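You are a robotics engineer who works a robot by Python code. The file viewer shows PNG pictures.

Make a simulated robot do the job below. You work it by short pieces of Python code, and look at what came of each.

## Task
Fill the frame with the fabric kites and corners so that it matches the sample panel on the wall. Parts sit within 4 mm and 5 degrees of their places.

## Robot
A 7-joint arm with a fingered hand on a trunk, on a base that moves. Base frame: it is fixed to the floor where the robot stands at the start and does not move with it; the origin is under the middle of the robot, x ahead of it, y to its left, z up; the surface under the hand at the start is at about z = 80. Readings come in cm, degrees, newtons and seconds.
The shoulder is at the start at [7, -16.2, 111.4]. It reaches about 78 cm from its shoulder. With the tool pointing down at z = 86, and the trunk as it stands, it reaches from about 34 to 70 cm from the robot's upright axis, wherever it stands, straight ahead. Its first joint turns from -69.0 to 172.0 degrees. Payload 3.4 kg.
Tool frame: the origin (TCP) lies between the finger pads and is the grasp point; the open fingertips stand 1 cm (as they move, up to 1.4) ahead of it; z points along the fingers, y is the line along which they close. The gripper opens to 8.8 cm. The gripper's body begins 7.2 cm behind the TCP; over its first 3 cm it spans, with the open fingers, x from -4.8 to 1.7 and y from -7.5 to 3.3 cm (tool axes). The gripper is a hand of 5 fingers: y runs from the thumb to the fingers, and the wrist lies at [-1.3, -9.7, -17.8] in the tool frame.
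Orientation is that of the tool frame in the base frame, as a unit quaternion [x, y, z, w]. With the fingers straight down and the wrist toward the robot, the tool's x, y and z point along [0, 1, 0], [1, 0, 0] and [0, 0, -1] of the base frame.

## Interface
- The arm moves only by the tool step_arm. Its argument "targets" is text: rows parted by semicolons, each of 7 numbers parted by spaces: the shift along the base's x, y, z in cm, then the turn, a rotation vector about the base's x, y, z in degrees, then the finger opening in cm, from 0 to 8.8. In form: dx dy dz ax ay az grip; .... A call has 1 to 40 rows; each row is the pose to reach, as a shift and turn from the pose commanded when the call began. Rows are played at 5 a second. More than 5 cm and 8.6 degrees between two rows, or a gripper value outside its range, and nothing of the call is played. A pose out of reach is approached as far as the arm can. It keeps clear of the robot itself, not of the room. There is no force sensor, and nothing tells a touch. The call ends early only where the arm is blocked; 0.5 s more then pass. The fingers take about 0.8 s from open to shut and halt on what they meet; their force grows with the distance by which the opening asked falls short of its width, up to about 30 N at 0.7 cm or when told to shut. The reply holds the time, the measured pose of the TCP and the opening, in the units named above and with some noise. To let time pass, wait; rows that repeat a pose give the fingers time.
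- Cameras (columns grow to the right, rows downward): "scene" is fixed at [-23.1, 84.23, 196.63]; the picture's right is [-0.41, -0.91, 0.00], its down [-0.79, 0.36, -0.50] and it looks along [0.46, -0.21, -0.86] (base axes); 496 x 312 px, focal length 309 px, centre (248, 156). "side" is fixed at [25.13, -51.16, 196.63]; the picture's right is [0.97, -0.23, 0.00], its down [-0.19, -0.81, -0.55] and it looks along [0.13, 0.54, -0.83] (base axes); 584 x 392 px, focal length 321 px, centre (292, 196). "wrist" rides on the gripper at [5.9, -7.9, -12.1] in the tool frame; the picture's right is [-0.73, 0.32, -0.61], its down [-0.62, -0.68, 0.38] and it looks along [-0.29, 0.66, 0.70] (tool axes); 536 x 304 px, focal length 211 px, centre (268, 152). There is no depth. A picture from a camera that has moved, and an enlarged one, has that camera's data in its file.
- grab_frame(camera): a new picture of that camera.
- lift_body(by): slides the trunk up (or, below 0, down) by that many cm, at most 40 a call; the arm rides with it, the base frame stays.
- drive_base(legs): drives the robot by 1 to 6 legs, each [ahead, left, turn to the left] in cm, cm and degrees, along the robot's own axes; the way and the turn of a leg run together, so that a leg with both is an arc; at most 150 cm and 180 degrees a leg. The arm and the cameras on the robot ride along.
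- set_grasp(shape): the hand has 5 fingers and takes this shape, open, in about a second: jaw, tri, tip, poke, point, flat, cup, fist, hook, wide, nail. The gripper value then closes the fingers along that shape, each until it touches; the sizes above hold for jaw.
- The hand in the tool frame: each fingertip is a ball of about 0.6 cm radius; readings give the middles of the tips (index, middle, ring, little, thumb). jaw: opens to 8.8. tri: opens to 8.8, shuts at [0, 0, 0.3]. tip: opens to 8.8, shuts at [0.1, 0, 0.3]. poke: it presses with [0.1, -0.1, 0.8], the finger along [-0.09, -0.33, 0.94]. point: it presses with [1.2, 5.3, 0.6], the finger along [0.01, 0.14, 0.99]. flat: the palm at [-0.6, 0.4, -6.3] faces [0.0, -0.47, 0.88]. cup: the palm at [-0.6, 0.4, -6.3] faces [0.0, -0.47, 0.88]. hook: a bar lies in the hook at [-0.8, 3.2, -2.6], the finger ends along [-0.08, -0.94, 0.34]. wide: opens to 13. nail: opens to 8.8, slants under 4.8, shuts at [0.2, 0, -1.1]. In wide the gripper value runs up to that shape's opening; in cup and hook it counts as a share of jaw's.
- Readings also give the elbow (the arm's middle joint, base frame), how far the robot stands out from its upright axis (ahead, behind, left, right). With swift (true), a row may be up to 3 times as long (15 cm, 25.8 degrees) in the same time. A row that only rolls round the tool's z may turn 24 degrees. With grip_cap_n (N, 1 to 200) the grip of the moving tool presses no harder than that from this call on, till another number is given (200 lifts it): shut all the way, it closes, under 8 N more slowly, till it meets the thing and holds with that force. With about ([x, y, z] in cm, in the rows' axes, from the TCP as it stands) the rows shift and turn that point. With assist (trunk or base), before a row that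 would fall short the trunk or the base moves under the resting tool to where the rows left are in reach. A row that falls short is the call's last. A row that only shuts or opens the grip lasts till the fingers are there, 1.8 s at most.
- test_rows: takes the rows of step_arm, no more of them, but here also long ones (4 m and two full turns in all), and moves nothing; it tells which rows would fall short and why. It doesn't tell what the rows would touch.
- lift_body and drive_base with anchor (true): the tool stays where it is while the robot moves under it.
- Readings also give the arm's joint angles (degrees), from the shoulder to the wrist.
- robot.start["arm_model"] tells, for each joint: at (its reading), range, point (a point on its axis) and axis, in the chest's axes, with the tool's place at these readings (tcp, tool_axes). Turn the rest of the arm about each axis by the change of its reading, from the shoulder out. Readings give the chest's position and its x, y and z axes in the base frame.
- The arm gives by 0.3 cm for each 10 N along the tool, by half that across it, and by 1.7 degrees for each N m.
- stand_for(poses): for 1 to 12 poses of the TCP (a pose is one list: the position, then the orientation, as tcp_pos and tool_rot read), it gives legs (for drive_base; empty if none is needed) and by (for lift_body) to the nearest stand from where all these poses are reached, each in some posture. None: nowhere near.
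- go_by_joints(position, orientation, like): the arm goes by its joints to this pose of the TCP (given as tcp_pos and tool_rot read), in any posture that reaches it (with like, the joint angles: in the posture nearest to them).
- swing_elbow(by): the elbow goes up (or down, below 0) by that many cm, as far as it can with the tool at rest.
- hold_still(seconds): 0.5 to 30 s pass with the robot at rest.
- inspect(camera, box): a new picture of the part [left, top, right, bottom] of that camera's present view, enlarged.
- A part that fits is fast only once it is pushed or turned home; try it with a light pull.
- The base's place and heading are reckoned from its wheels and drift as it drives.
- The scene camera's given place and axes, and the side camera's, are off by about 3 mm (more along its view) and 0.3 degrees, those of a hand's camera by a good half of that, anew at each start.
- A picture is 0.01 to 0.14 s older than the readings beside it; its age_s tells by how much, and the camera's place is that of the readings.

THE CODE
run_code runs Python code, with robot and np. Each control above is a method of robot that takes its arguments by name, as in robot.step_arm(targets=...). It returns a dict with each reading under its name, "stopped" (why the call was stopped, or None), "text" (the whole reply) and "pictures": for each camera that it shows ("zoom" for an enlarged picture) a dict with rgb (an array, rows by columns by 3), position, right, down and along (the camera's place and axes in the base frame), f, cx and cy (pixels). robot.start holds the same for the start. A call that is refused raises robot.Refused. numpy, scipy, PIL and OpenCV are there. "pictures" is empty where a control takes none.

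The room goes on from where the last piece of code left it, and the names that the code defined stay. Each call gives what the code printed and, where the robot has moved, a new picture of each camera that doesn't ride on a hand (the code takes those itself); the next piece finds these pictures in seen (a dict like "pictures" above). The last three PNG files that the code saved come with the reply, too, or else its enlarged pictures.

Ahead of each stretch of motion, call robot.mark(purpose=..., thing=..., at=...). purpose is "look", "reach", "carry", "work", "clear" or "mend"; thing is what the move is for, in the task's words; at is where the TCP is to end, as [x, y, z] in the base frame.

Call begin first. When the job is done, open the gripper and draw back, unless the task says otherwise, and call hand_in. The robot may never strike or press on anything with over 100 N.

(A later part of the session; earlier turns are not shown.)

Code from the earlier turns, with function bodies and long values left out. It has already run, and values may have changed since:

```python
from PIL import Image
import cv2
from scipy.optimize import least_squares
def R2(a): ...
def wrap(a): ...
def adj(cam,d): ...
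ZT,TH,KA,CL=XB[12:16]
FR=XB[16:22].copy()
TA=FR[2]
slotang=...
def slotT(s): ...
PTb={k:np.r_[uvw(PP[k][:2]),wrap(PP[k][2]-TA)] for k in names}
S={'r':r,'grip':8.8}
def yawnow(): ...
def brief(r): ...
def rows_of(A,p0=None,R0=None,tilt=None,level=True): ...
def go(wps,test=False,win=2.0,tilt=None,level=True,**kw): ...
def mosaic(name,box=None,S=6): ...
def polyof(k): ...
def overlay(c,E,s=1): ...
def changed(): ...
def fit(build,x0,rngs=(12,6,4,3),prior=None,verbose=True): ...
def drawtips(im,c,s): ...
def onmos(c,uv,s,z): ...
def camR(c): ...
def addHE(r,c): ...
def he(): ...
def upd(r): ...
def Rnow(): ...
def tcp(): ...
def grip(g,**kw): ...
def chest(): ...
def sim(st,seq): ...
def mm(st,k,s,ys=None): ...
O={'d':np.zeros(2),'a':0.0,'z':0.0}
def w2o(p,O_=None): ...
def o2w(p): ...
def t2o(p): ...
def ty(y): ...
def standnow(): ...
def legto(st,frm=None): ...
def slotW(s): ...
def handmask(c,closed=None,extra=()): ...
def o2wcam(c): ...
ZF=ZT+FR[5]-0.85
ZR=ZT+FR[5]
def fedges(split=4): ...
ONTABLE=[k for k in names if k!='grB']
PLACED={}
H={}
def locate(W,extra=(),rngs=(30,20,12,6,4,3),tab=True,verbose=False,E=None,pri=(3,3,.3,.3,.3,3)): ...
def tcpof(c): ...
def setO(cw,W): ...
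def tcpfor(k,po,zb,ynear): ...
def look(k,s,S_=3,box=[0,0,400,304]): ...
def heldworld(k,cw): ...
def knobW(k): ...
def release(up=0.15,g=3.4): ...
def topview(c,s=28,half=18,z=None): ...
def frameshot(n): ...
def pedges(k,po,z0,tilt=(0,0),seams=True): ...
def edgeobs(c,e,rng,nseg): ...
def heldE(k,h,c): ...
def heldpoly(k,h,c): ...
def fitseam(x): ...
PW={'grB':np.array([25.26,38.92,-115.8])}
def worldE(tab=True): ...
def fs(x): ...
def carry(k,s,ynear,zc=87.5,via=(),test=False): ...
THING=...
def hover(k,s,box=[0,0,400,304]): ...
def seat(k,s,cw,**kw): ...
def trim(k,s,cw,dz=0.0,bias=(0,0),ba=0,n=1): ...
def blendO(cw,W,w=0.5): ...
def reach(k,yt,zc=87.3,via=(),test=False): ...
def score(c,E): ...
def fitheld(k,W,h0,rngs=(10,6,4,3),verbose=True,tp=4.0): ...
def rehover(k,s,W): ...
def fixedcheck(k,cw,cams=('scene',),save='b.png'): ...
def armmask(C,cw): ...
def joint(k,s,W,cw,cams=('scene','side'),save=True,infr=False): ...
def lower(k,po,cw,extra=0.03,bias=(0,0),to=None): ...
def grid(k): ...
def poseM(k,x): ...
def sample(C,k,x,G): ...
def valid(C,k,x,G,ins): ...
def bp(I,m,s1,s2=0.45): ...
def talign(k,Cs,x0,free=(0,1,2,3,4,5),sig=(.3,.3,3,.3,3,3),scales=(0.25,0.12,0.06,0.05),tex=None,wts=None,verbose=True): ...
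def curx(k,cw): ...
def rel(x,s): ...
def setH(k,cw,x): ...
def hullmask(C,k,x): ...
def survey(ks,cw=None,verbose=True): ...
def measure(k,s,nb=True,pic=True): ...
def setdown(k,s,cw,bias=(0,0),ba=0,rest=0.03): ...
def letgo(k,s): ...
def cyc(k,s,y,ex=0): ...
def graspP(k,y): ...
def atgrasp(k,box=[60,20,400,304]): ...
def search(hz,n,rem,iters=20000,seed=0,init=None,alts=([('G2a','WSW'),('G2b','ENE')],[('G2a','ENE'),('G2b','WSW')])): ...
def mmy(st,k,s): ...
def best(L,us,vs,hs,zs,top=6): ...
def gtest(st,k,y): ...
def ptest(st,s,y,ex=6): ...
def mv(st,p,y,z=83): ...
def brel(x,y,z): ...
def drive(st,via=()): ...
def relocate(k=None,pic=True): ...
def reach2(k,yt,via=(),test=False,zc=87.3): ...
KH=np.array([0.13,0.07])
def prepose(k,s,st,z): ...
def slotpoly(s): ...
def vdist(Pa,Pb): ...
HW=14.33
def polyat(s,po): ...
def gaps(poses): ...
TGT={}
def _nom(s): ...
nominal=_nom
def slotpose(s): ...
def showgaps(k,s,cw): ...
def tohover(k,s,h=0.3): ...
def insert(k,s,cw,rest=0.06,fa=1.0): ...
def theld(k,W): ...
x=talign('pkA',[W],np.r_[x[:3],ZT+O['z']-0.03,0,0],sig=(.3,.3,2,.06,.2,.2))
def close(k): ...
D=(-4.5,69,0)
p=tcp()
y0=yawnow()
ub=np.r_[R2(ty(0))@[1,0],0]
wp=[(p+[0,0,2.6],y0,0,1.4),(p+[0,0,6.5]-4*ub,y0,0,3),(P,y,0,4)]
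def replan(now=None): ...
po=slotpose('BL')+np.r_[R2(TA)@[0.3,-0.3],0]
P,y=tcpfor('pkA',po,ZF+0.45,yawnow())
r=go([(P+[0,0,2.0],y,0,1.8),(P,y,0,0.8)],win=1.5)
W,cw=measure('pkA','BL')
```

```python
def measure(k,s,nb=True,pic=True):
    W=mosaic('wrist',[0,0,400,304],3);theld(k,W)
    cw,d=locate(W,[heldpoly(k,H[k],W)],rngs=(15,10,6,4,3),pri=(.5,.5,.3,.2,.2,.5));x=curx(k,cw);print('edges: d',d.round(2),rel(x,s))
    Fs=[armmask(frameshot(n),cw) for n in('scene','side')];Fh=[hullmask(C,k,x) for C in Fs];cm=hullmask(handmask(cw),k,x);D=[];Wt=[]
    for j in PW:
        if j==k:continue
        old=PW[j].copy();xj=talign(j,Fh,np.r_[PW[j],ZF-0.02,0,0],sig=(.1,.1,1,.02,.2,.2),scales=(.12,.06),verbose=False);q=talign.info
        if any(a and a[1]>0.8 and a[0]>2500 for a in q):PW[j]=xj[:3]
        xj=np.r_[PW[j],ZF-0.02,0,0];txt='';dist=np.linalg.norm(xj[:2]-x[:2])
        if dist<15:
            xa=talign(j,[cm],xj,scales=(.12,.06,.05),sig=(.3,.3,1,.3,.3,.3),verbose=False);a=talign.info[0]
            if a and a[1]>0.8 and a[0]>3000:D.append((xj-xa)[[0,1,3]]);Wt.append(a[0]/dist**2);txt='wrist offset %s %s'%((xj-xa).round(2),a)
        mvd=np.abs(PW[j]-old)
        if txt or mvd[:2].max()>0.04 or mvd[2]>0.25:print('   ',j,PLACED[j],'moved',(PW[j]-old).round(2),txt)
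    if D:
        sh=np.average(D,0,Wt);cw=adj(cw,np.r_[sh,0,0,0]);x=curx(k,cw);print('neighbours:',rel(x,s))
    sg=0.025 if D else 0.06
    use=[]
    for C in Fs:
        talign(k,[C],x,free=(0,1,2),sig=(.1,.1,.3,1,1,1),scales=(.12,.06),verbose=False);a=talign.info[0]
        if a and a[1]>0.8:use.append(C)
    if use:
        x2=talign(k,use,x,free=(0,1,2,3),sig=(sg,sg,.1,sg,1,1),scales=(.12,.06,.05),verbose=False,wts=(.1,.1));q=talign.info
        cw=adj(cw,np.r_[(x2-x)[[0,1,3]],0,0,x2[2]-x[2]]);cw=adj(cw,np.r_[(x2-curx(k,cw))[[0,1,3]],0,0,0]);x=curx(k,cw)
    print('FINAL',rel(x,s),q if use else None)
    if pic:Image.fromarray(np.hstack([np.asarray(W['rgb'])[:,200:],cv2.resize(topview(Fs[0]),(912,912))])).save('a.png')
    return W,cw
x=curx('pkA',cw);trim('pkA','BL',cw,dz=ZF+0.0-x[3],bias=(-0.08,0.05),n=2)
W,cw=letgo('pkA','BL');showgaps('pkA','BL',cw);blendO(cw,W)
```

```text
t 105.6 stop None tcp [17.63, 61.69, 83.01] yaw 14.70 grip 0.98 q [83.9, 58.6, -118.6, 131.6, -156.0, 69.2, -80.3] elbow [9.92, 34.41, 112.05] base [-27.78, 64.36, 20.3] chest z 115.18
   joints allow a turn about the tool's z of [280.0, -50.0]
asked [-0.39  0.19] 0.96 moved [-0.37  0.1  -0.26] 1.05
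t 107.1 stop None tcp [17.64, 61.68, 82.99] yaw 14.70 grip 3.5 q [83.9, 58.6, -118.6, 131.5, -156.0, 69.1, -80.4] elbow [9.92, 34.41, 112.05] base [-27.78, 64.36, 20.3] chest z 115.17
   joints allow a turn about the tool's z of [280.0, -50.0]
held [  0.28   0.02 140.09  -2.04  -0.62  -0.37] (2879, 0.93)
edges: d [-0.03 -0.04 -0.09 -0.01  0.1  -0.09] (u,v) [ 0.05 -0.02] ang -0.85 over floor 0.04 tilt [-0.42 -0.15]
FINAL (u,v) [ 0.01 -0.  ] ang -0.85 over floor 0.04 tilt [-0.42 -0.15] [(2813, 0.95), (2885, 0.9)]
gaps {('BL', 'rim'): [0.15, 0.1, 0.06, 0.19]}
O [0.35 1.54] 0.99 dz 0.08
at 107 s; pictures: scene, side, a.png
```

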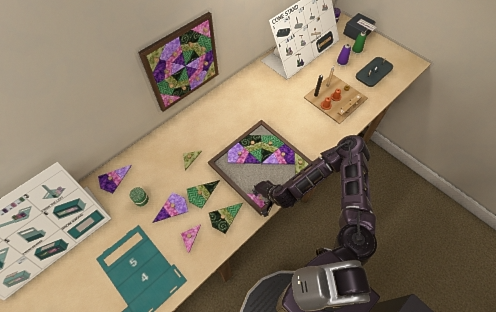

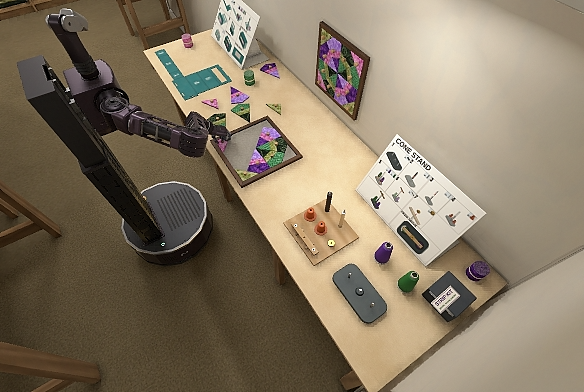

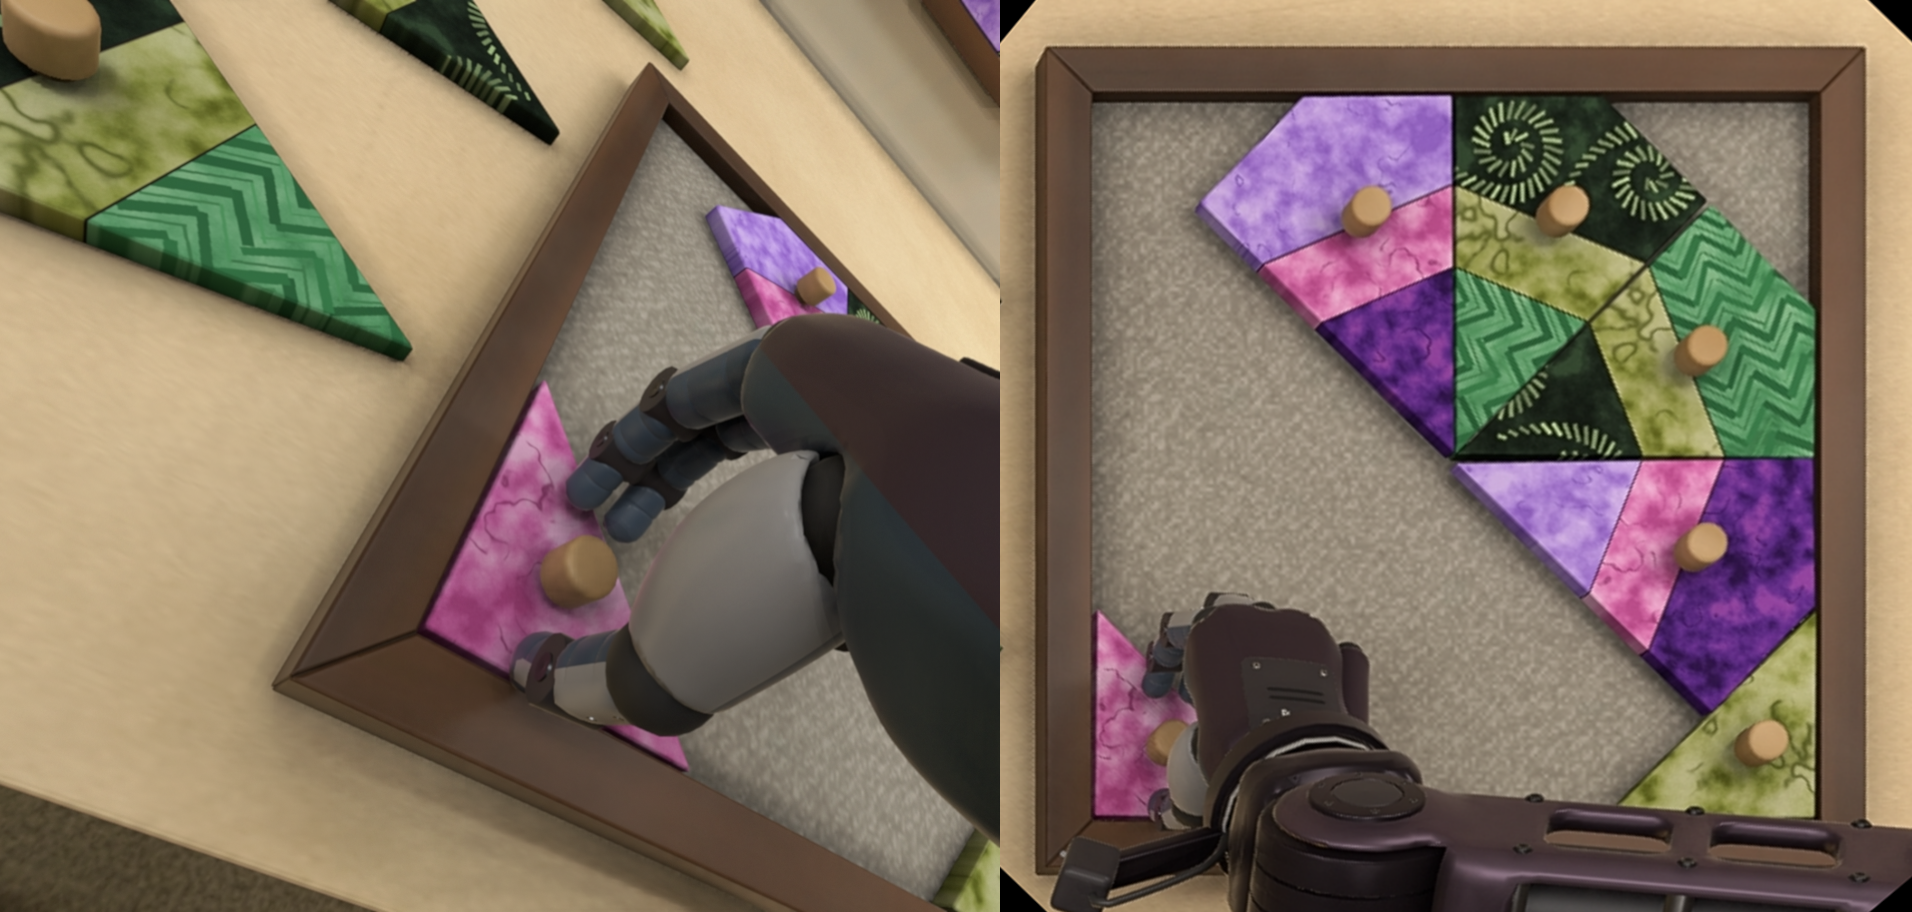

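```python
st=standnow();print(st.round(1),mmy(st,'P1b','SSE'))
for y in(5,10,15,20,30,40):print(y,mv(st,PTb['P1b'],y),mv(st,slotT('SSE'),y-65),sim(st,cyc('P1b','SSE',y,5)),sim(st,cyc('P1b','SSE',y,-5)))
```

```text
[ -5.1  69.5  -0.1 115.2] (13, 15)
5 12 10 ok ok
10 13 10 ok ok
15 13 15 ok ok
20 13 16 ok ok
30 12 16 ok ok
40 -3 15 (1, 'joint 7 at its end (1 is at the shoulder)', 'short by 2.3 cm and 0.0 degrees') (1, 'joint 7 at its end (1 is at the shoulder)', 'short by 2.3 cm and 0.0 degrees')
at 107 s; pictures: scene, side
```

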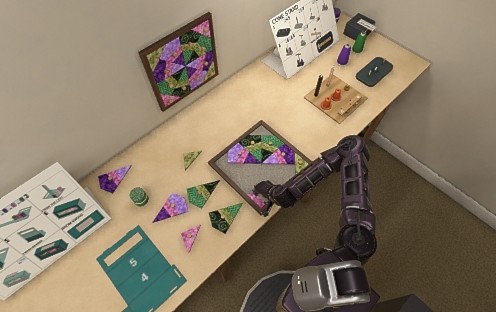

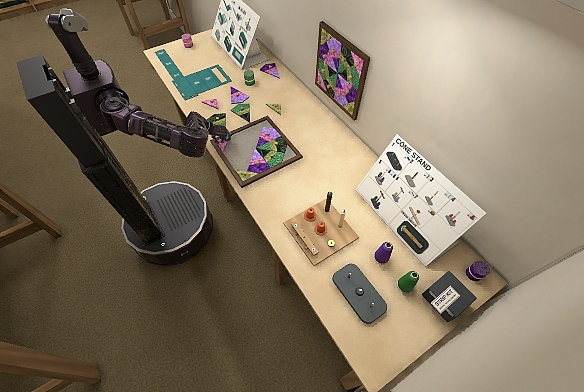

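```python
r=reach('P1b',18)
W,x=atgrasp('P1b')
```

```text
t 111.1 stop None tcp [28.83, 94.71, 82.13] yaw 38.41 grip 3.58 q [80.6, -1.2, -108.7, 50.0, -115.7, 41.9, -128.7] elbow [11.26, 65.16, 108.69] base [-27.78, 64.36, 20.3] chest z 114.71
   joints allow a turn about the tool's z of [40.0, -20.0]
  tex P1b [(9802, 0.96)] sd [0.007 0.003 0.046 0.011 0.092 0.15 ]
part [ 28.9   95.25 107.95  80.09  -0.    -0.12] minus expected [ 0.05 -0.09  0.07 -0.04 -0.   -0.12] knob in hand frame [ 0.2  -0.04] z -2.02
at 111 s; pictures: scene, side, a.png
```

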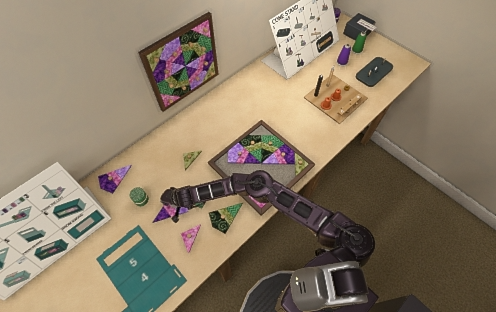

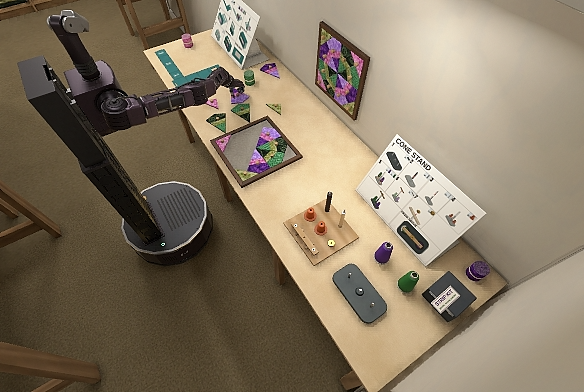

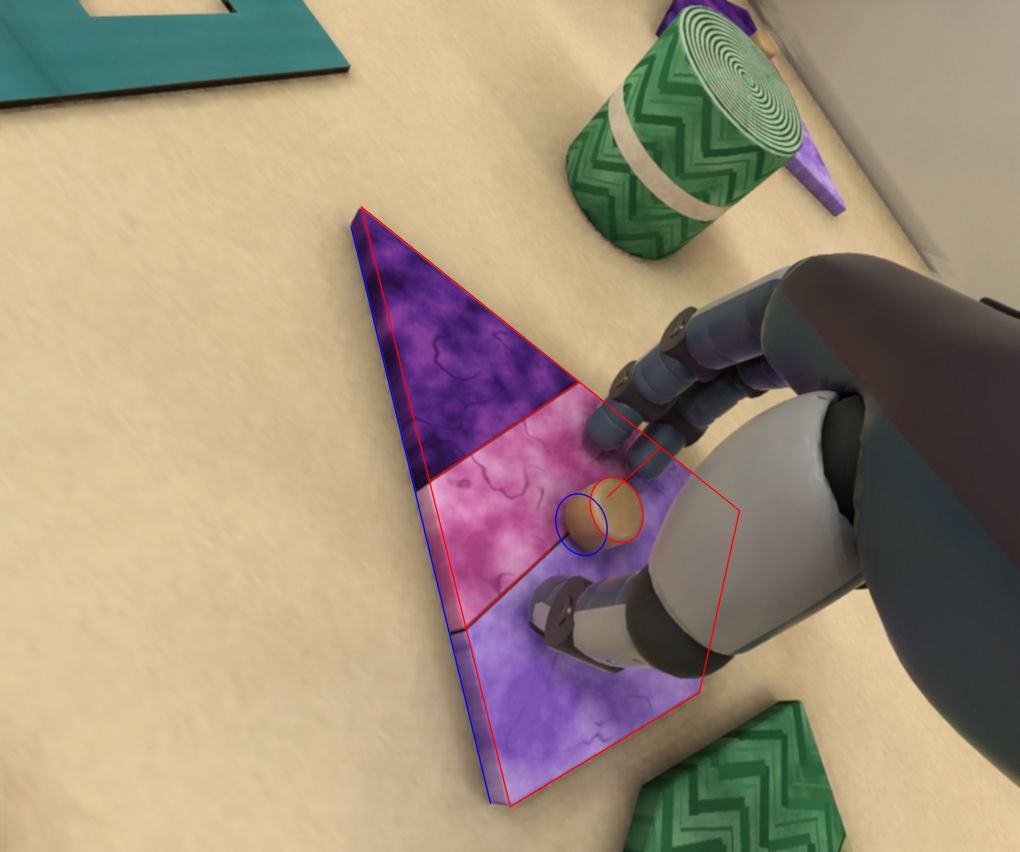

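```python
def carry(k,s,ynear,zc=87.5,via=(),test=False,off=(0,0),h=0.6):
    P,y=tcpfor(k,slotpose(s)+np.r_[R2(TA)@np.array(off,float),0],ZR+h,ynear);p=tcp();y0=yawnow()
    robot.mark(purpose='carry',thing=THING[k[:2]],at=np.r_[slotpose(s)[:2],82.9].round(1).tolist())
    d=P[:2]-p[:2];L=np.linalg.norm(d);f=min(0.25,4/L)
    wp=[(p+[0,0,2.6],y0,0,1.4),(np.r_[p[:2]+d*f*.6,zc],y0+(y-y0)*0.03,0,3.0)]+list(via)+[(np.r_[P[:2]-d*f*.3,zc],y,0,4.0),(P+[0,0,1.2],y,0,2.0),(P,y,0,1.2)]
    return go(wp,win=1.8,test=test)
W=close('P1b');replan('SSE')
r=carry('P1b','SSE',ty(-47),off=(0.1,0.3))
W,cw=measure('P1b','SSE');showgaps('P1b','SSE',cw)
```

```text
t 113.2 stop None tcp [28.97, 94.75, 82.07] yaw 38.41 grip 0.96 q [80.5, -1.1, -108.6, 49.7, -115.5, 41.8, -129.1] elbow [11.68, 65.2, 108.82] base [-27.78, 64.36, 20.3] chest z 114.71
   joints allow a turn about the tool's z of [40.0, -20.0]
[[0.79, 0.9, 0.3], [-0.76, 0.92, 0.32], [-2.14, -0.66, -5.04], [-2.98, -0.69, -5.5], [0.03, -1.21, 0.16]]
held [ 0.27  0.54 67.08 -1.97  0.23  0.45] (12076, 0.97)
target SSE [-0.01  0.06] 0.57 {('ESE', 'SSE'): [0.12, 0.06], ('SSE', 'SSW'): [0.12, 0.08], ('BR', 'SSE'): [0.14, 0.25], ('SSE', 'rim'): [0.09, 0.15]}
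t 117.1 stop None tcp [25.0, 48.3, 84.24] yaw -23.67 grip 0.96 q [89.0, 69.8, -118.9, 119.1, -144.5, 73.6, -68.6] elbow [6.24, 30.11, 114.02] base [-27.78, 64.36, 20.3] chest z 115.84
   joints allow a turn about the tool's z of [70.0, -60.0]
held [ 0.26  0.52 67.87 -2.   -0.71  1.38] (12040, 0.98)
edges: d [-0.19  0.1   0.03 -0.06 -0.16 -0.07] (u,v) [-0.08  0.36] ang 0.70 over floor 1.38 tilt [0.27 1.31]
    grB BR moved [0.01 0.04 0.04] 
    P2a ESE moved [ 0.01 -0.    0.04] wrist offset [ 0.02 -0.01  0.03 -0.04  0.14  0.09] (8155, 0.97)
    G2a ENE moved [0. 0. 0.] wrist offset [ 0.   -0.01 -0.   -0.04  0.19  0.14] (16603, 0.98)
neighbours: (u,v) [-0.07  0.35] ang 0.70 over floor 1.34 tilt [0.27 1.31]
FINAL (u,v) [-0.05  0.31] ang 0.64 over floor 1.36 tilt [0.27 1.31] [(3416, 1.0)]
gaps {('ESE', 'SSE'): [0.33, 0.42], ('BR', 'SSE'): [0.26, 0.43], ('SSE', 'rim'): [-0.0, 0.12]}
at 117 s; pictures: scene, side, a.png
```

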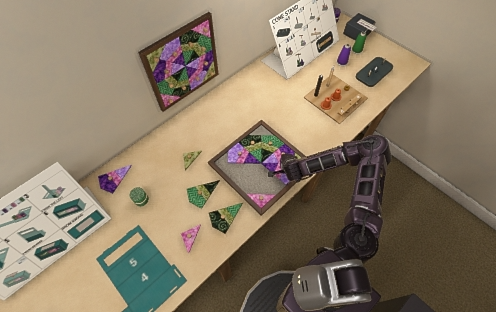

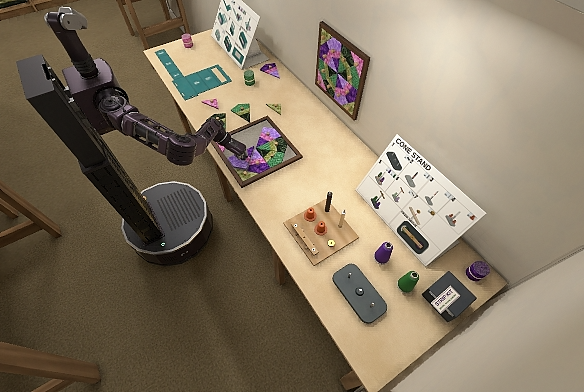

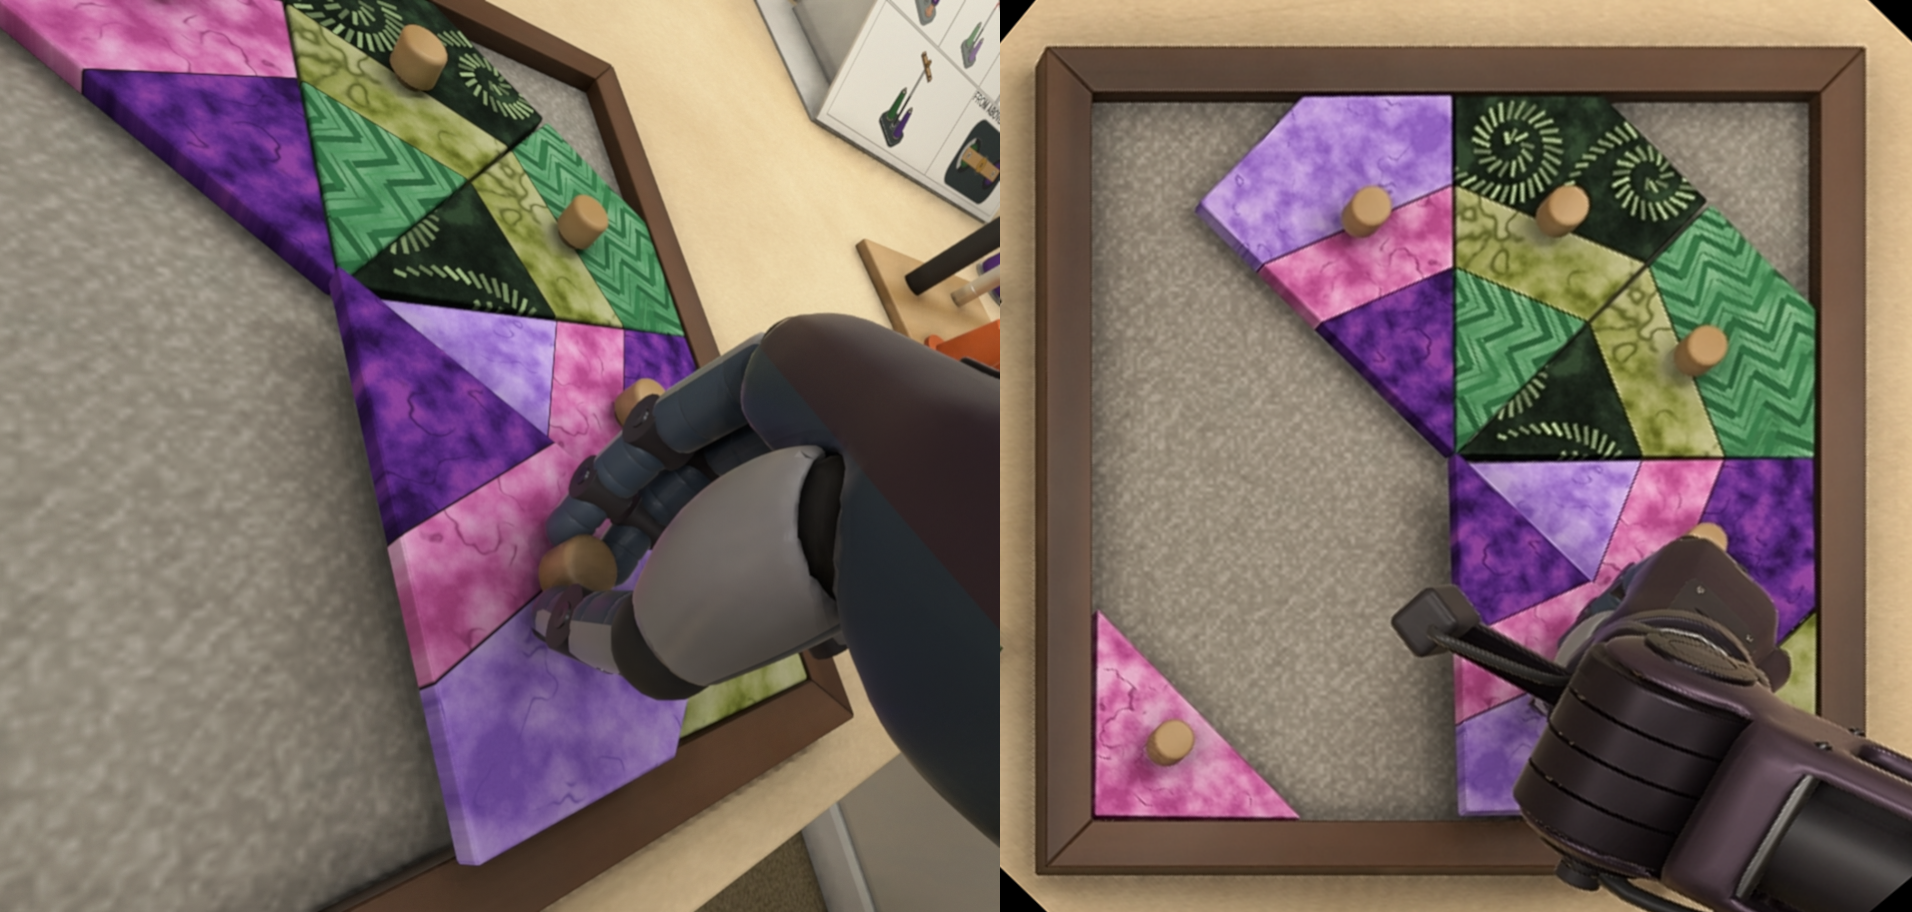

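```python
def insert(k,s,cw,rest=0.06,fa=1.0,off=(0,0),oa=0):
    po=slotpose(s)+np.r_[R2(TA)@np.array(off,float),oa];x=curx(k,cw);da=wrap(po[2]-x[2])*fa;p,y=tcp(),yawnow();o=R2(y)@H[k][:2]
    dxy=R2(O['a'])@(po[:2]-x[:2])+o-R2(da)@o;dz=ZF+rest-x[3];low=x[3]-ZF-TH-np.radians(np.hypot(*x[4:6]))*4
    z1=-max(0,low-0.15);n=max(3,int(np.ceil((z1-dz)/0.3)))
    A=[np.r_[p[:2]+dxy*.6,p[2]+z1*.5,y+da*.6,0]] if abs(da)>2 else []
    A+=[np.r_[p[:2]+dxy,p[2]+z1,y+da,0]]+[np.r_[p[:2]+dxy,p[2]+z1+(dz-z1)*(i+1)/n,y+da,0] for i in range(n)]
    print('corr',dxy.round(2),round(da,2),round(dz,2));r=upd(robot.step_arm(targets=rows_of(np.array(A),level=False)));brief(r)
insert('P1b','SSE',cw,rest=0.2,off=(0.15,0.38))
W,cw=measure('P1b','SSE');showgaps('P1b','SSE',cw)
```

```text
corr [0.16 0.14] -0.64 -1.16
t 118.2 stop None tcp [25.24, 48.65, 83.1] yaw -24.34 grip 0.96 q [87.2, 68.0, -119.2, 117.4, -145.3, 73.3, -67.0] elbow [6.67, 30.73, 113.62] base [-27.78, 64.36, 20.3] chest z 115.84
   joints allow a turn about the tool's z of [90.0, -60.0]
held [ 0.26  0.53 67.84 -2.   -0.61  1.4 ] (12041, 0.98)
edges: d [-0.21  0.2   0.08 -0.05 -0.09 -0.02] (u,v) [0.07 0.53] ang 0.20 over floor 0.19 tilt [-0.08  1.6 ]
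    P2a ESE moved [-0.  0. -0.] wrist offset [ 0.02 -0.01  0.05 -0.04  0.23  0.05] (9159, 0.97)
    G2a ENE moved [ 0. -0.  0.] wrist offset [ 0.01 -0.02 -0.01 -0.04  0.23  0.11] (16427, 0.98)
neighbours: (u,v) [0.08 0.51] ang 0.20 over floor 0.15 tilt [-0.08  1.6 ]
FINAL (u,v) [0.11 0.48] ang 0.14 over floor 0.17 tilt [-0.08  1.6 ] [(3238, 1.0)]
gaps {('ESE', 'SSE'): [0.38, 0.34], ('BR', 'SSE'): [0.51, 0.63], ('SSE', 'rim'): [0.19, 0.26]}
at 118 s; pictures: scene, side, a.png
```

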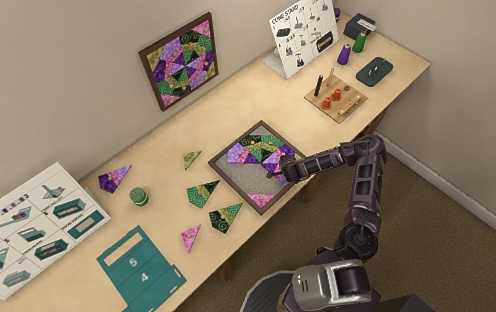

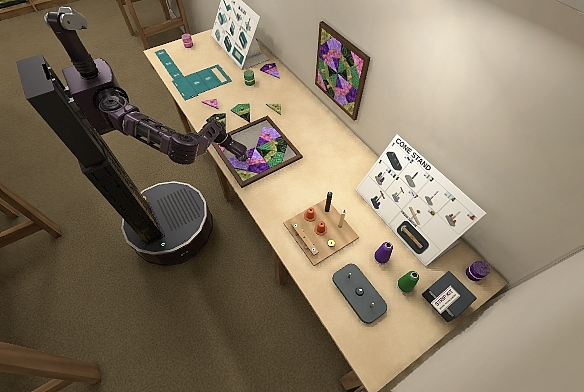

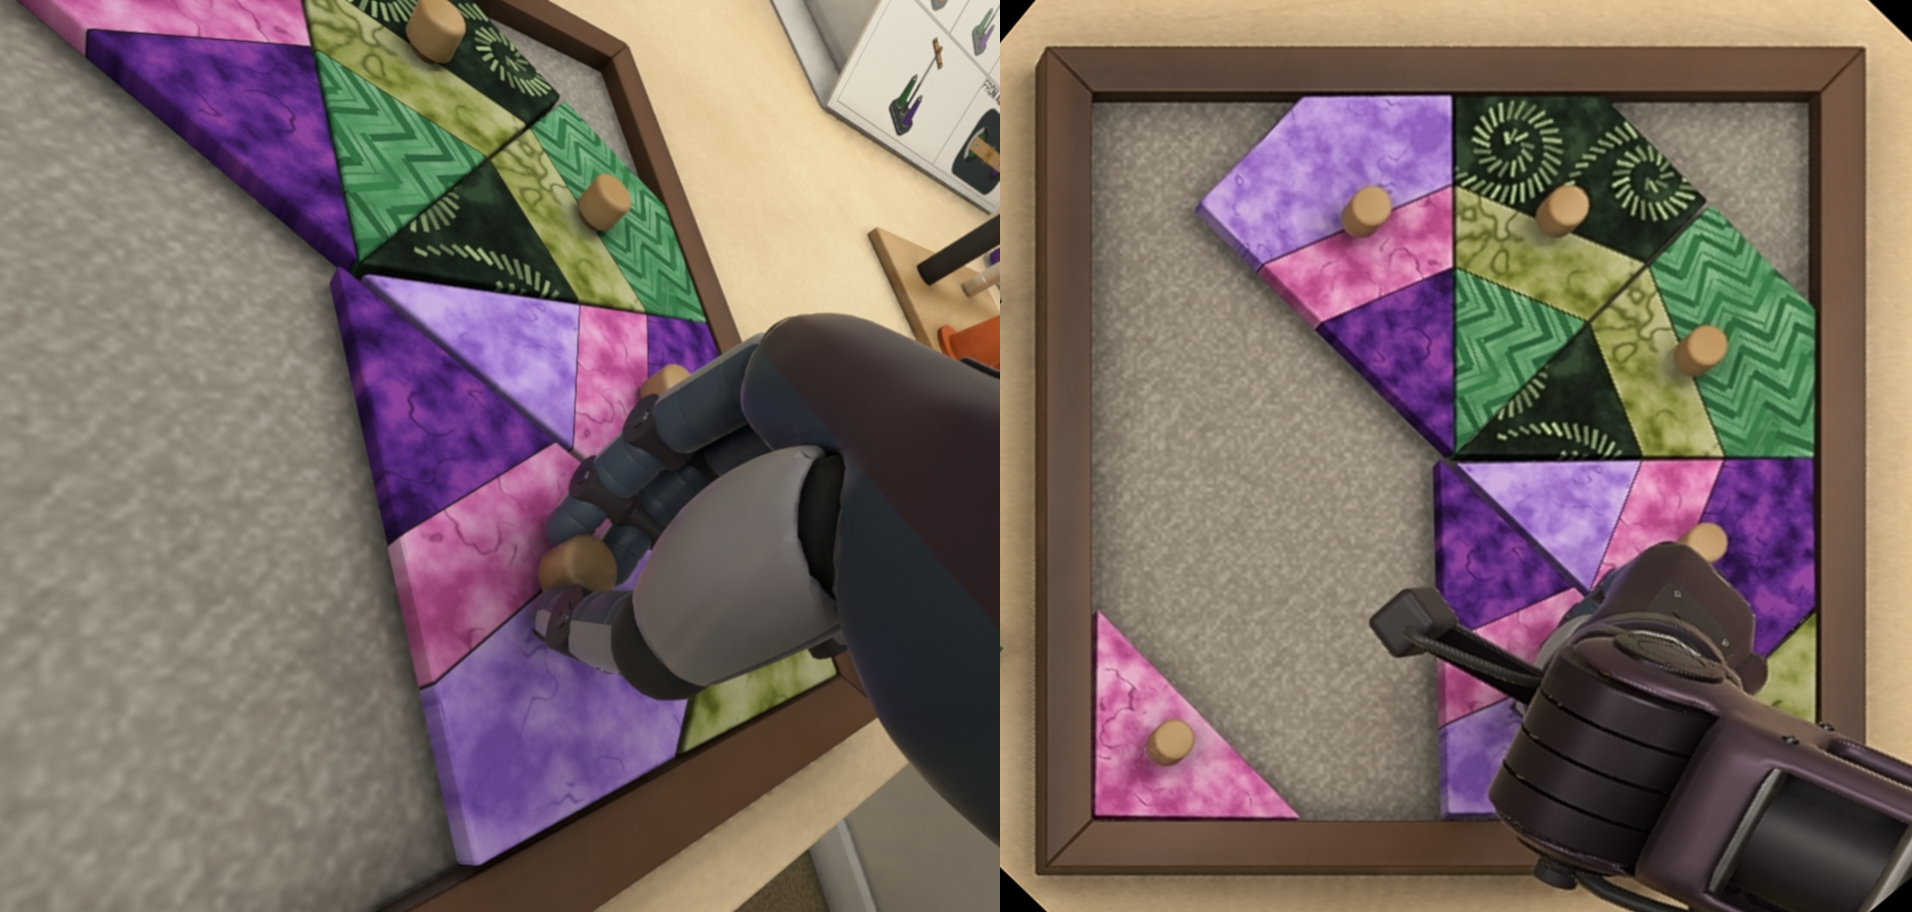

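```python
def slide(k,s,cw,bias=(0,0),ba=0,rest=-0.02):
    po=slotpose(s);x=curx(k,cw);da=wrap(po[2]+ba-x[2]);p,y=tcp(),yawnow();off=R2(y)@H[k][:2]
    dxy=R2(O['a'])@(po[:2]+R2(TA)@np.array(bias)-x[:2])+off-R2(da)@off;dz=min(0,ZF+rest-x[3])
    A=[np.r_[p[:2]+dxy*.55,p[2]+dz*.1,y+da*.55,0]] if np.linalg.norm(dxy)>0.25 else []
    A+=[np.r_[p[:2]+dxy,p[2]+dz*.3,y+da,0],np.r_[p[:2]+dxy,p[2]+dz,y+da,0]]
    r=upd(robot.step_arm(targets=rows_of(np.array(A),level=False)));brief(r);print('asked',dxy.round(2),round(da,2),round(dz,2))
slide('P1b','SSE',cw,bias=(0.0,-0.1),ba=-0.6)
W,cw=measure('P1b','SSE');showgaps('P1b','SSE',cw)
```

```text
t 119.2 stop None tcp [25.28, 48.05, 82.87] yaw -24.65 grip 0.96 q [87.1, 68.8, -119.2, 117.0, -145.4, 72.7, -67.3] elbow [6.45, 30.22, 113.68] base [-27.78, 64.36, 20.3] chest z 115.84
   joints allow a turn about the tool's z of [90.0, -60.0]
asked [ 0.1  -0.58] -0.74 -0.19
held [ 0.26  0.54 68.36 -1.99  0.04  1.41] (12036, 0.98)
edges: d [ 0.    0.17  0.05 -0.05 -0.1  -0.04] (u,v) [-0.02 -0.01] ang 0.19 over floor 0.09 tilt [0.48 1.35]
    P2a ESE moved [ 0.03 -0.03 -0.05] wrist offset [ 0.02 -0.04  0.09 -0.04  0.27  0.13] (9584, 0.98)
    G2a ENE moved [0.01 0.   0.05] wrist offset [ 0.01 -0.04  0.02 -0.04  0.3   0.09] (16436, 0.98)
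neighbours: (u,v) [-0.02 -0.05] ang 0.19 over floor 0.05 tilt [0.48 1.35]
FINAL (u,v) [-0.   -0.09] ang 0.14 over floor 0.07 tilt [0.48 1.35] [(3139, 1.0)]
gaps {('ESE', 'SSE'): [0.09, 0.07], ('BR', 'SSE'): [0.05, 0.17], ('SSE', 'rim'): [0.08, 0.15]}
at 119 s; pictures: scene, side, a.png
```

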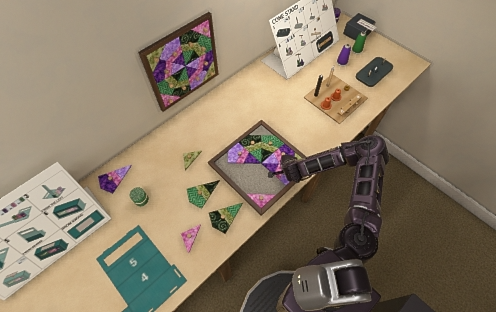

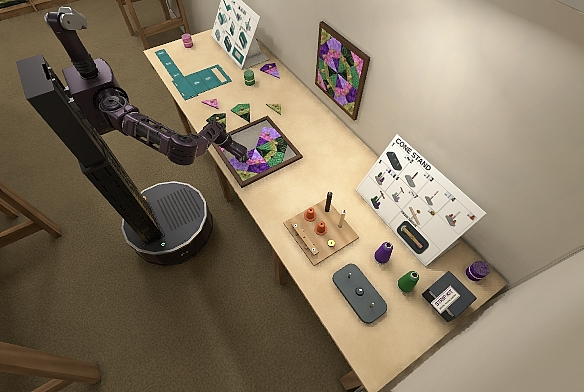

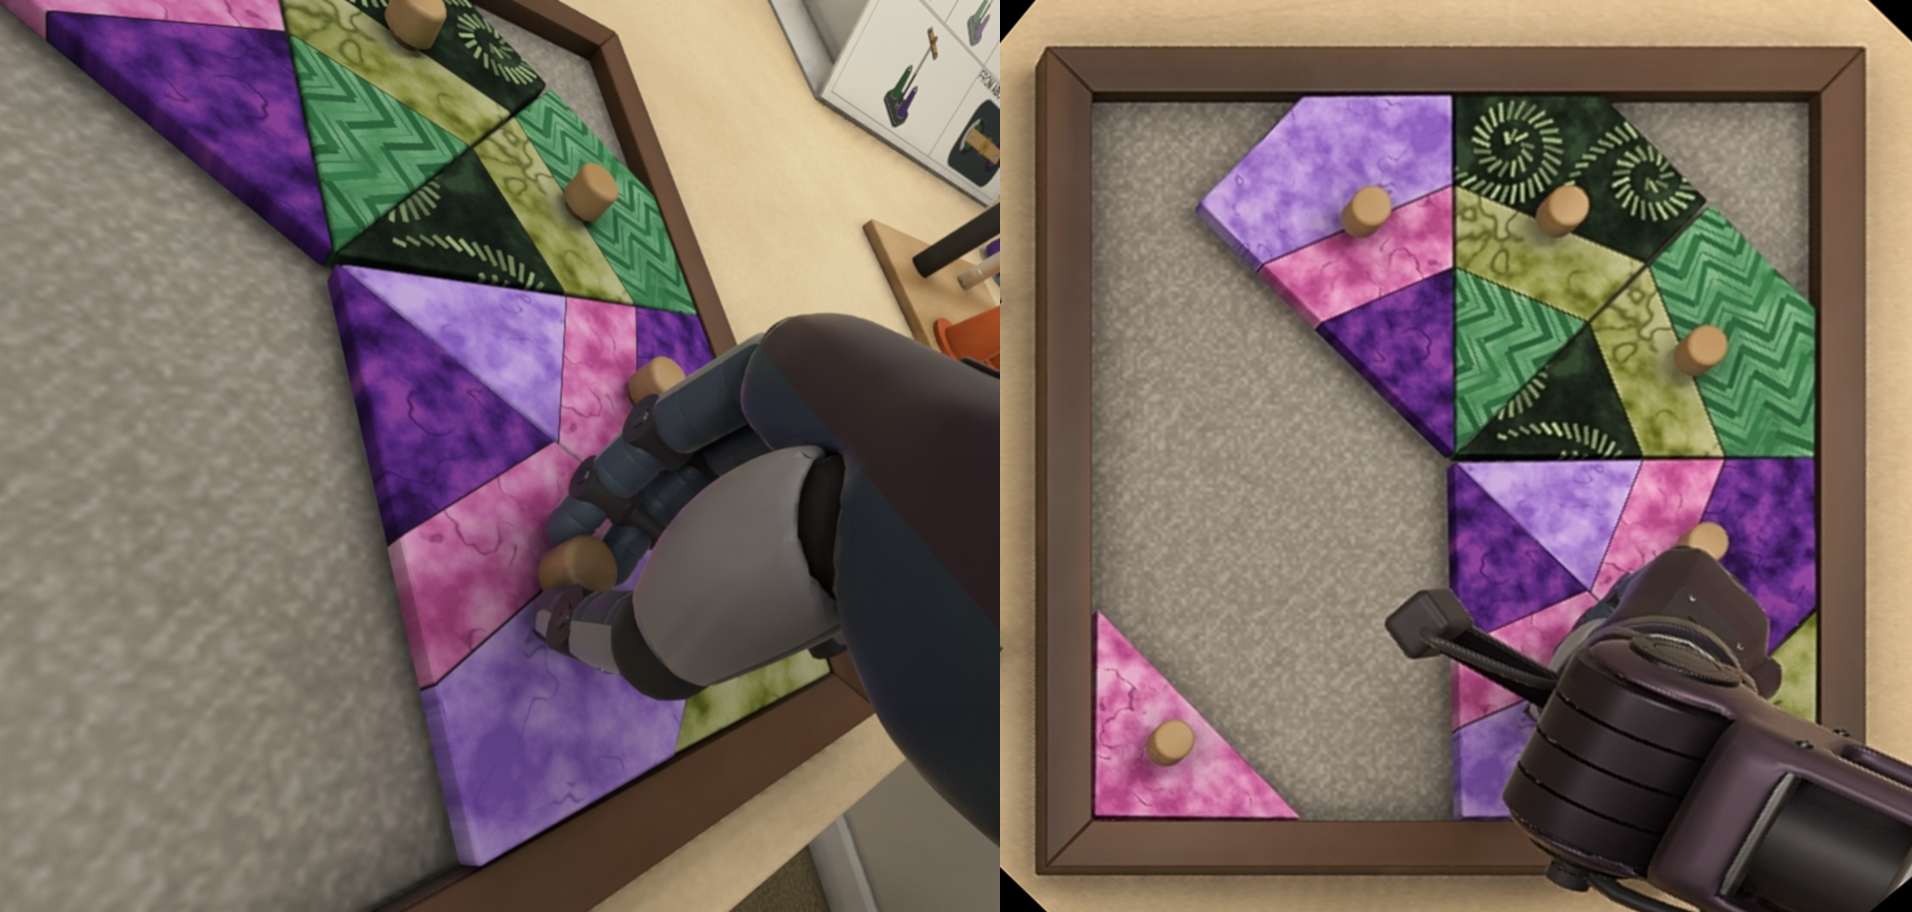

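```python
W,cw=letgo('P1b','SSE');showgaps('P1b','SSE',cw);blendO(cw,W)
st=standnow();print(st.round(1),mmy(st,'G1b','SSW'))
for y in(-70,-60,-50,-45,-40,-30):print(y,mv(st,PTb['G1b'],y),mv(st,slotT('SSW'),y+71),sim(st,cyc('G1b','SSW',y,6)),sim(st,cyc('G1b','SSW',y,-4)))
```

```text
t 120.7 stop None tcp [25.27, 48.04, 82.88] yaw -24.65 grip 3.44 q [87.1, 68.8, -119.2, 117.0, -145.4, 72.7, -67.3] elbow [6.45, 30.22, 113.68] base [-27.78, 64.36, 20.3] chest z 115.84
   joints allow a turn about the tool's z of [90.0, -60.0]
held [ 0.23  0.55 68.48 -2.1   0.1  -0.17] (10260, 0.98)
edges: d [ 0.    0.13  0.05 -0.02 -0.1   0.  ] (u,v) [-0.05 -0.02] ang 0.34 over floor -0.01 tilt [-0.11 -0.09]
    P2a ESE moved [-0. -0.  0.] wrist offset [ 0.02 -0.02  0.04 -0.05  0.26  0.05] (8861, 0.97)
    G2a ENE moved [ 0. -0.  0.] wrist offset [ 0.   -0.02 -0.02 -0.04  0.28  0.08] (16437, 0.98)
neighbours: (u,v) [-0.04 -0.04] ang 0.34 over floor -0.06 tilt [-0.11 -0.09]
FINAL (u,v) [-0.02 -0.07] ang 0.28 over floor -0.04 tilt [-0.11 -0.09] [(3035, 1.0)]
gaps {('ESE', 'SSE'): [0.1, 0.12], ('BR', 'SSE'): [0.06, 0.18], ('SSE', 'rim'): [0.05, 0.14]}
O [0.23 1.41] 1.0 dz -0.01
[ -5.1  69.5  -0.2 115.8] (11, -40)
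-70 6 17 ok ok
-60 9 25 ok ok
-50 9 28 ok ok
-45 9 28 ok ok
-40 11 17 ok ok
-30 11 -7 (3, 'joint 3, 7 at its end (1 is at the shoulder)', 'short by 1.0 cm and 3.0 degrees') (3, 'joint 3, 7 at its end (1 is at the shoulder)', 'short by 1.0 cm and 3.0 degrees')
at 121 s; pictures: scene, side, a.png
```

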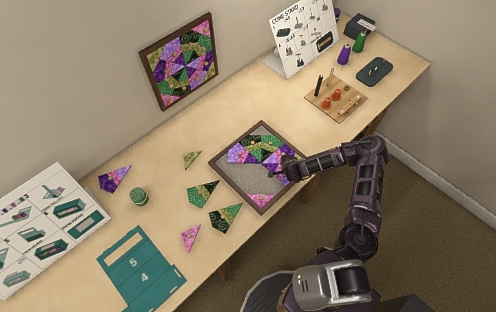

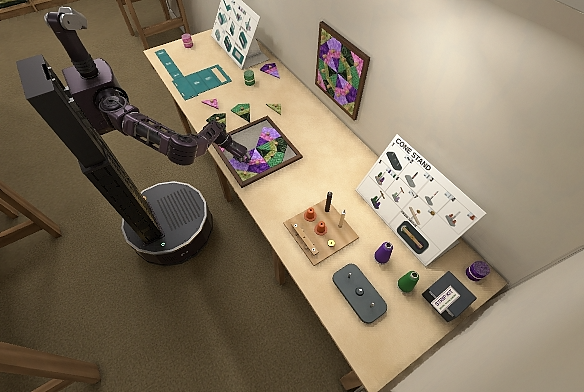

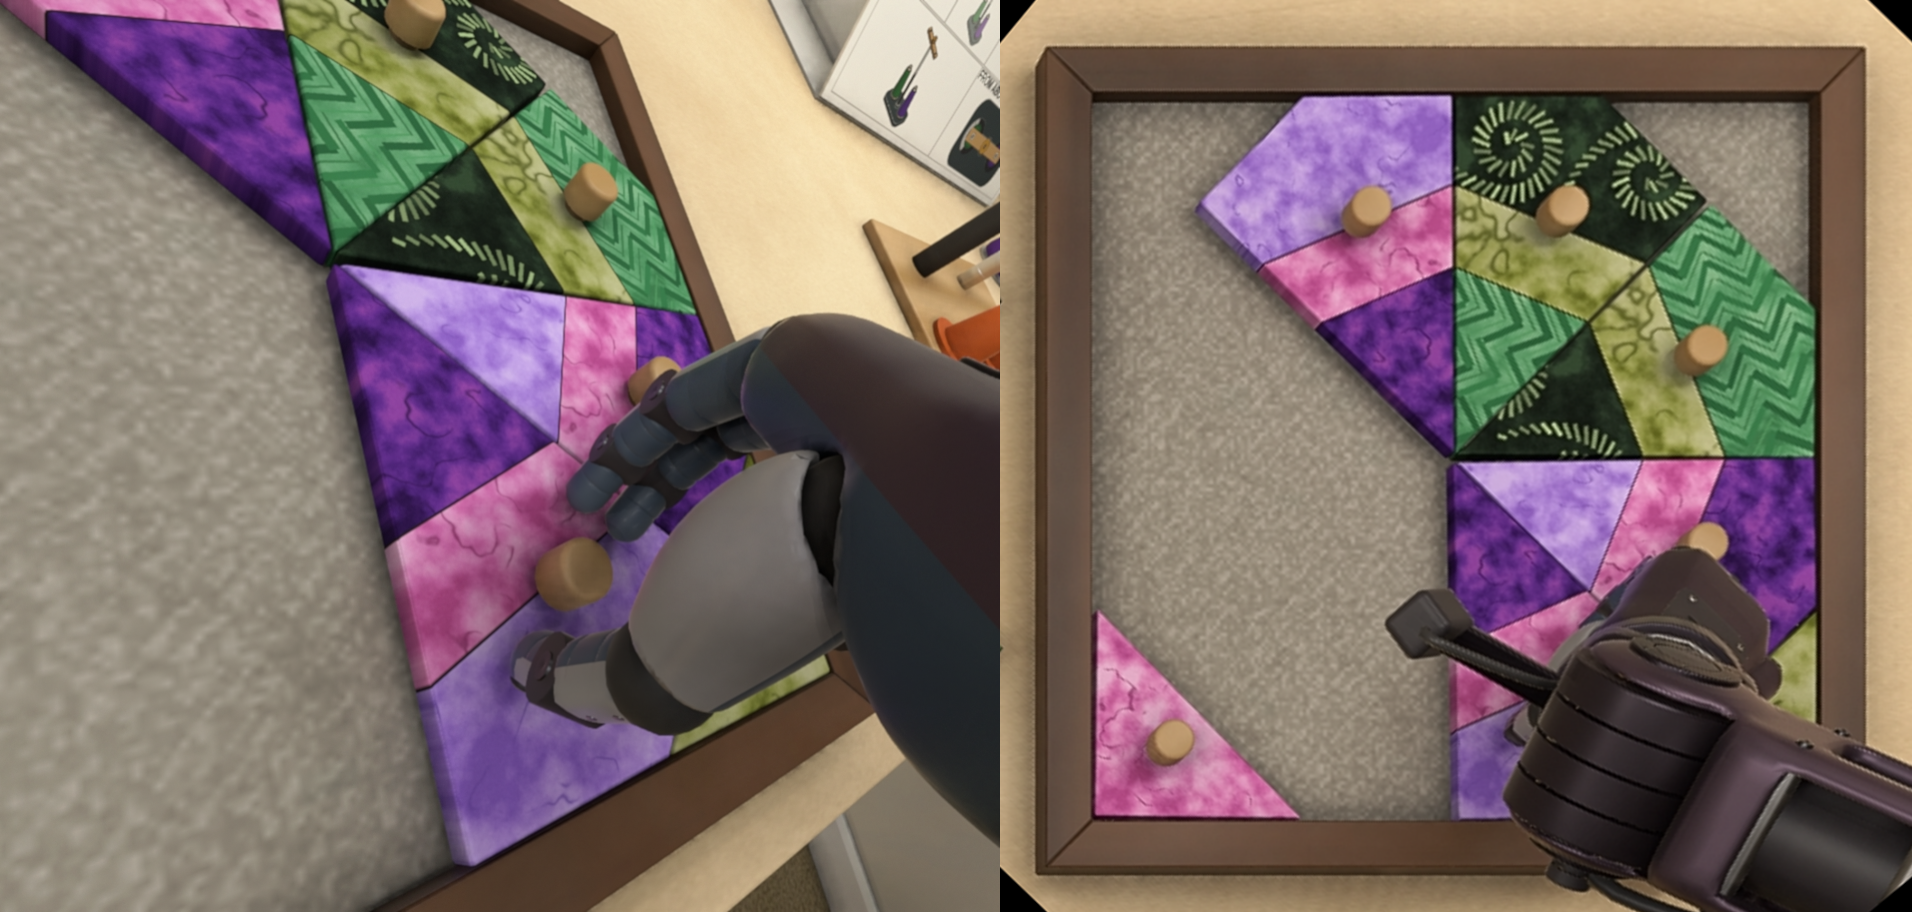

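```python
from scipy.optimize import minimize
def clear(s,po):
    P=polyat(s,po);d={PLACED[j]:vdist(P,polyat(PLACED[j],PW[j])) for j in PW if PLACED[j]!=s};d['rim']=(HW-np.abs((P-FR[:2])@R2(TA))).min()+0.03;return d
def entry(s):
    t=slotpose(s)
    f=lambda x:np.log(sum(np.exp(-v/0.04) for v in clear(s,t+np.r_[R2(TA)@x[:2],x[2]]).values()))*0.04+0.35*(x[:2]**2).sum()+0.02*x[2]**2
    x=minimize(f,[0.01,0.01,0.1],method='Nelder-Mead',options=dict(initial_simplex=np.r_[np.zeros((1,3)),np.diag([.2,.2,.5])],xatol=1e-3,fatol=1e-5)).x
    print('entry',s,x.round(2),{a:round(float(v),2) for a,v in clear(s,t+np.r_[R2(TA)@x[:2],x[2]]).items() if v<0.8});return x
r=reach('G1b',-47)
W,x=atgrasp('G1b')
Fs=survey(list(PW),o2wcam(W));replan('all');en=entry('SSW')
```

```text
t 124.0 stop None tcp [17.01, 78.36, 82.2] yaw -26.82 grip 3.55 q [98.4, 1.5, -134.2, 100.3, -111.0, 77.1, -26.8] elbow [12.69, 63.63, 118.49] base [-27.78, 64.36, 20.3] chest z 115.62
   joints allow a turn about the tool's z of [70.0, -110.0]
  tex G1b [(8610, 0.98)] sd [0.004 0.003 0.06  0.007 0.104 0.107]
part [ 16.96  77.94 -73.35  80.17  -0.16   0.05] minus expected [ 0.07 -0.14 -0.05  0.06 -0.16  0.05] knob in hand frame [ 0.05 -0.15] z -2.08
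  grB BR (u,v) [-0.04  0.01] ang -0.36 over floor 0.04 tilt [ 0.04 -0.02] [(3456, 0.98), (6202, 0.98)]
  P1a NNW (u,v) [0.   0.08] ang 0.42 over floor 0.05 tilt [-0.01  0.11] [(13271, 0.98), (17987, 0.99)]
  G1a NNE (u,v) [-0.    0.06] ang 0.05 over floor 0.04 tilt [0.05 0.05] [(11254, 0.99), (18121, 0.98)]
  P2a ESE (u,v) [-0.07  0.02] ang 0.69 over floor 0.04 tilt [ 0.04 -0.03] [(4555, 0.99), (18202, 0.98)]
  G2a ENE (u,v) [ 0.02 -0.01] ang -1.03 over floor 0.04 tilt [-0.09  0.01] [(9090, 0.99), (17812, 0.97)]
  pkA BL (u,v) [0.03 0.07] ang -0.88 over floor -0.01 tilt [-0.03 -0.09] [None, (5192, 0.97)]
  P1b SSE (u,v) [-0.01  0.01] ang 0.27 over floor -0.01 tilt [ 0.02 -0.  ] [None, (17809, 0.98)]
target SSW [-0.03  0.01] 0.56 {('SSE', 'SSW'): [0.14, 0.07], ('SSW', 'WSW'): [0.1, 0.07], ('BL', 'SSW'): [0.27, 0.14], ('SSW', 'rim'): [0.09, 0.15]}
target WSW [-0.09 -0.03] 0.42 {('SSW', 'WSW'): [0.1, 0.07], ('WSW', 'WNW'): [0.19, 0.18], ('BL', 'WSW'): [0.19, 0.08], ('WSW', 'rim'): [0.14, 0.18]}
target WNW [-0.07  0.03] 0.4 {('WSW', 'WNW'): [0.19, 0.18], ('WNW', 'NNW'): [0.19, 0.18], ('TL', 'WNW'): [0.17, 0.19], ('WNW', 'rim'): [0.09, 0.14]}
target TL [-0.03 -0.01] 0.24 {('TL', 'WNW'): [0.17, 0.19], ('TL', 'NNW'): [0.13, 0.11], ('TL', 'rim'): [0.15, 0.11, 0.15, 0.11]}
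target TR [-0.05  0.04] -0.04 {('TR', 'NNE'): [0.18, 0.17], ('TR', 'ENE'): [0.2, 0.14], ('TR', 'rim'): [0.16, 0.15, 0.15, 0.16]}
entry SSW [0.29 0.14 0.29] {'NNW': 0.27, 'NNE': 0.4, 'ESE': 0.5, 'ENE': 0.49, 'BL': 0.23, 'SSE': 0.25, 'rim': 0.4}
at 124 s; pictures: scene, side, a.png
```

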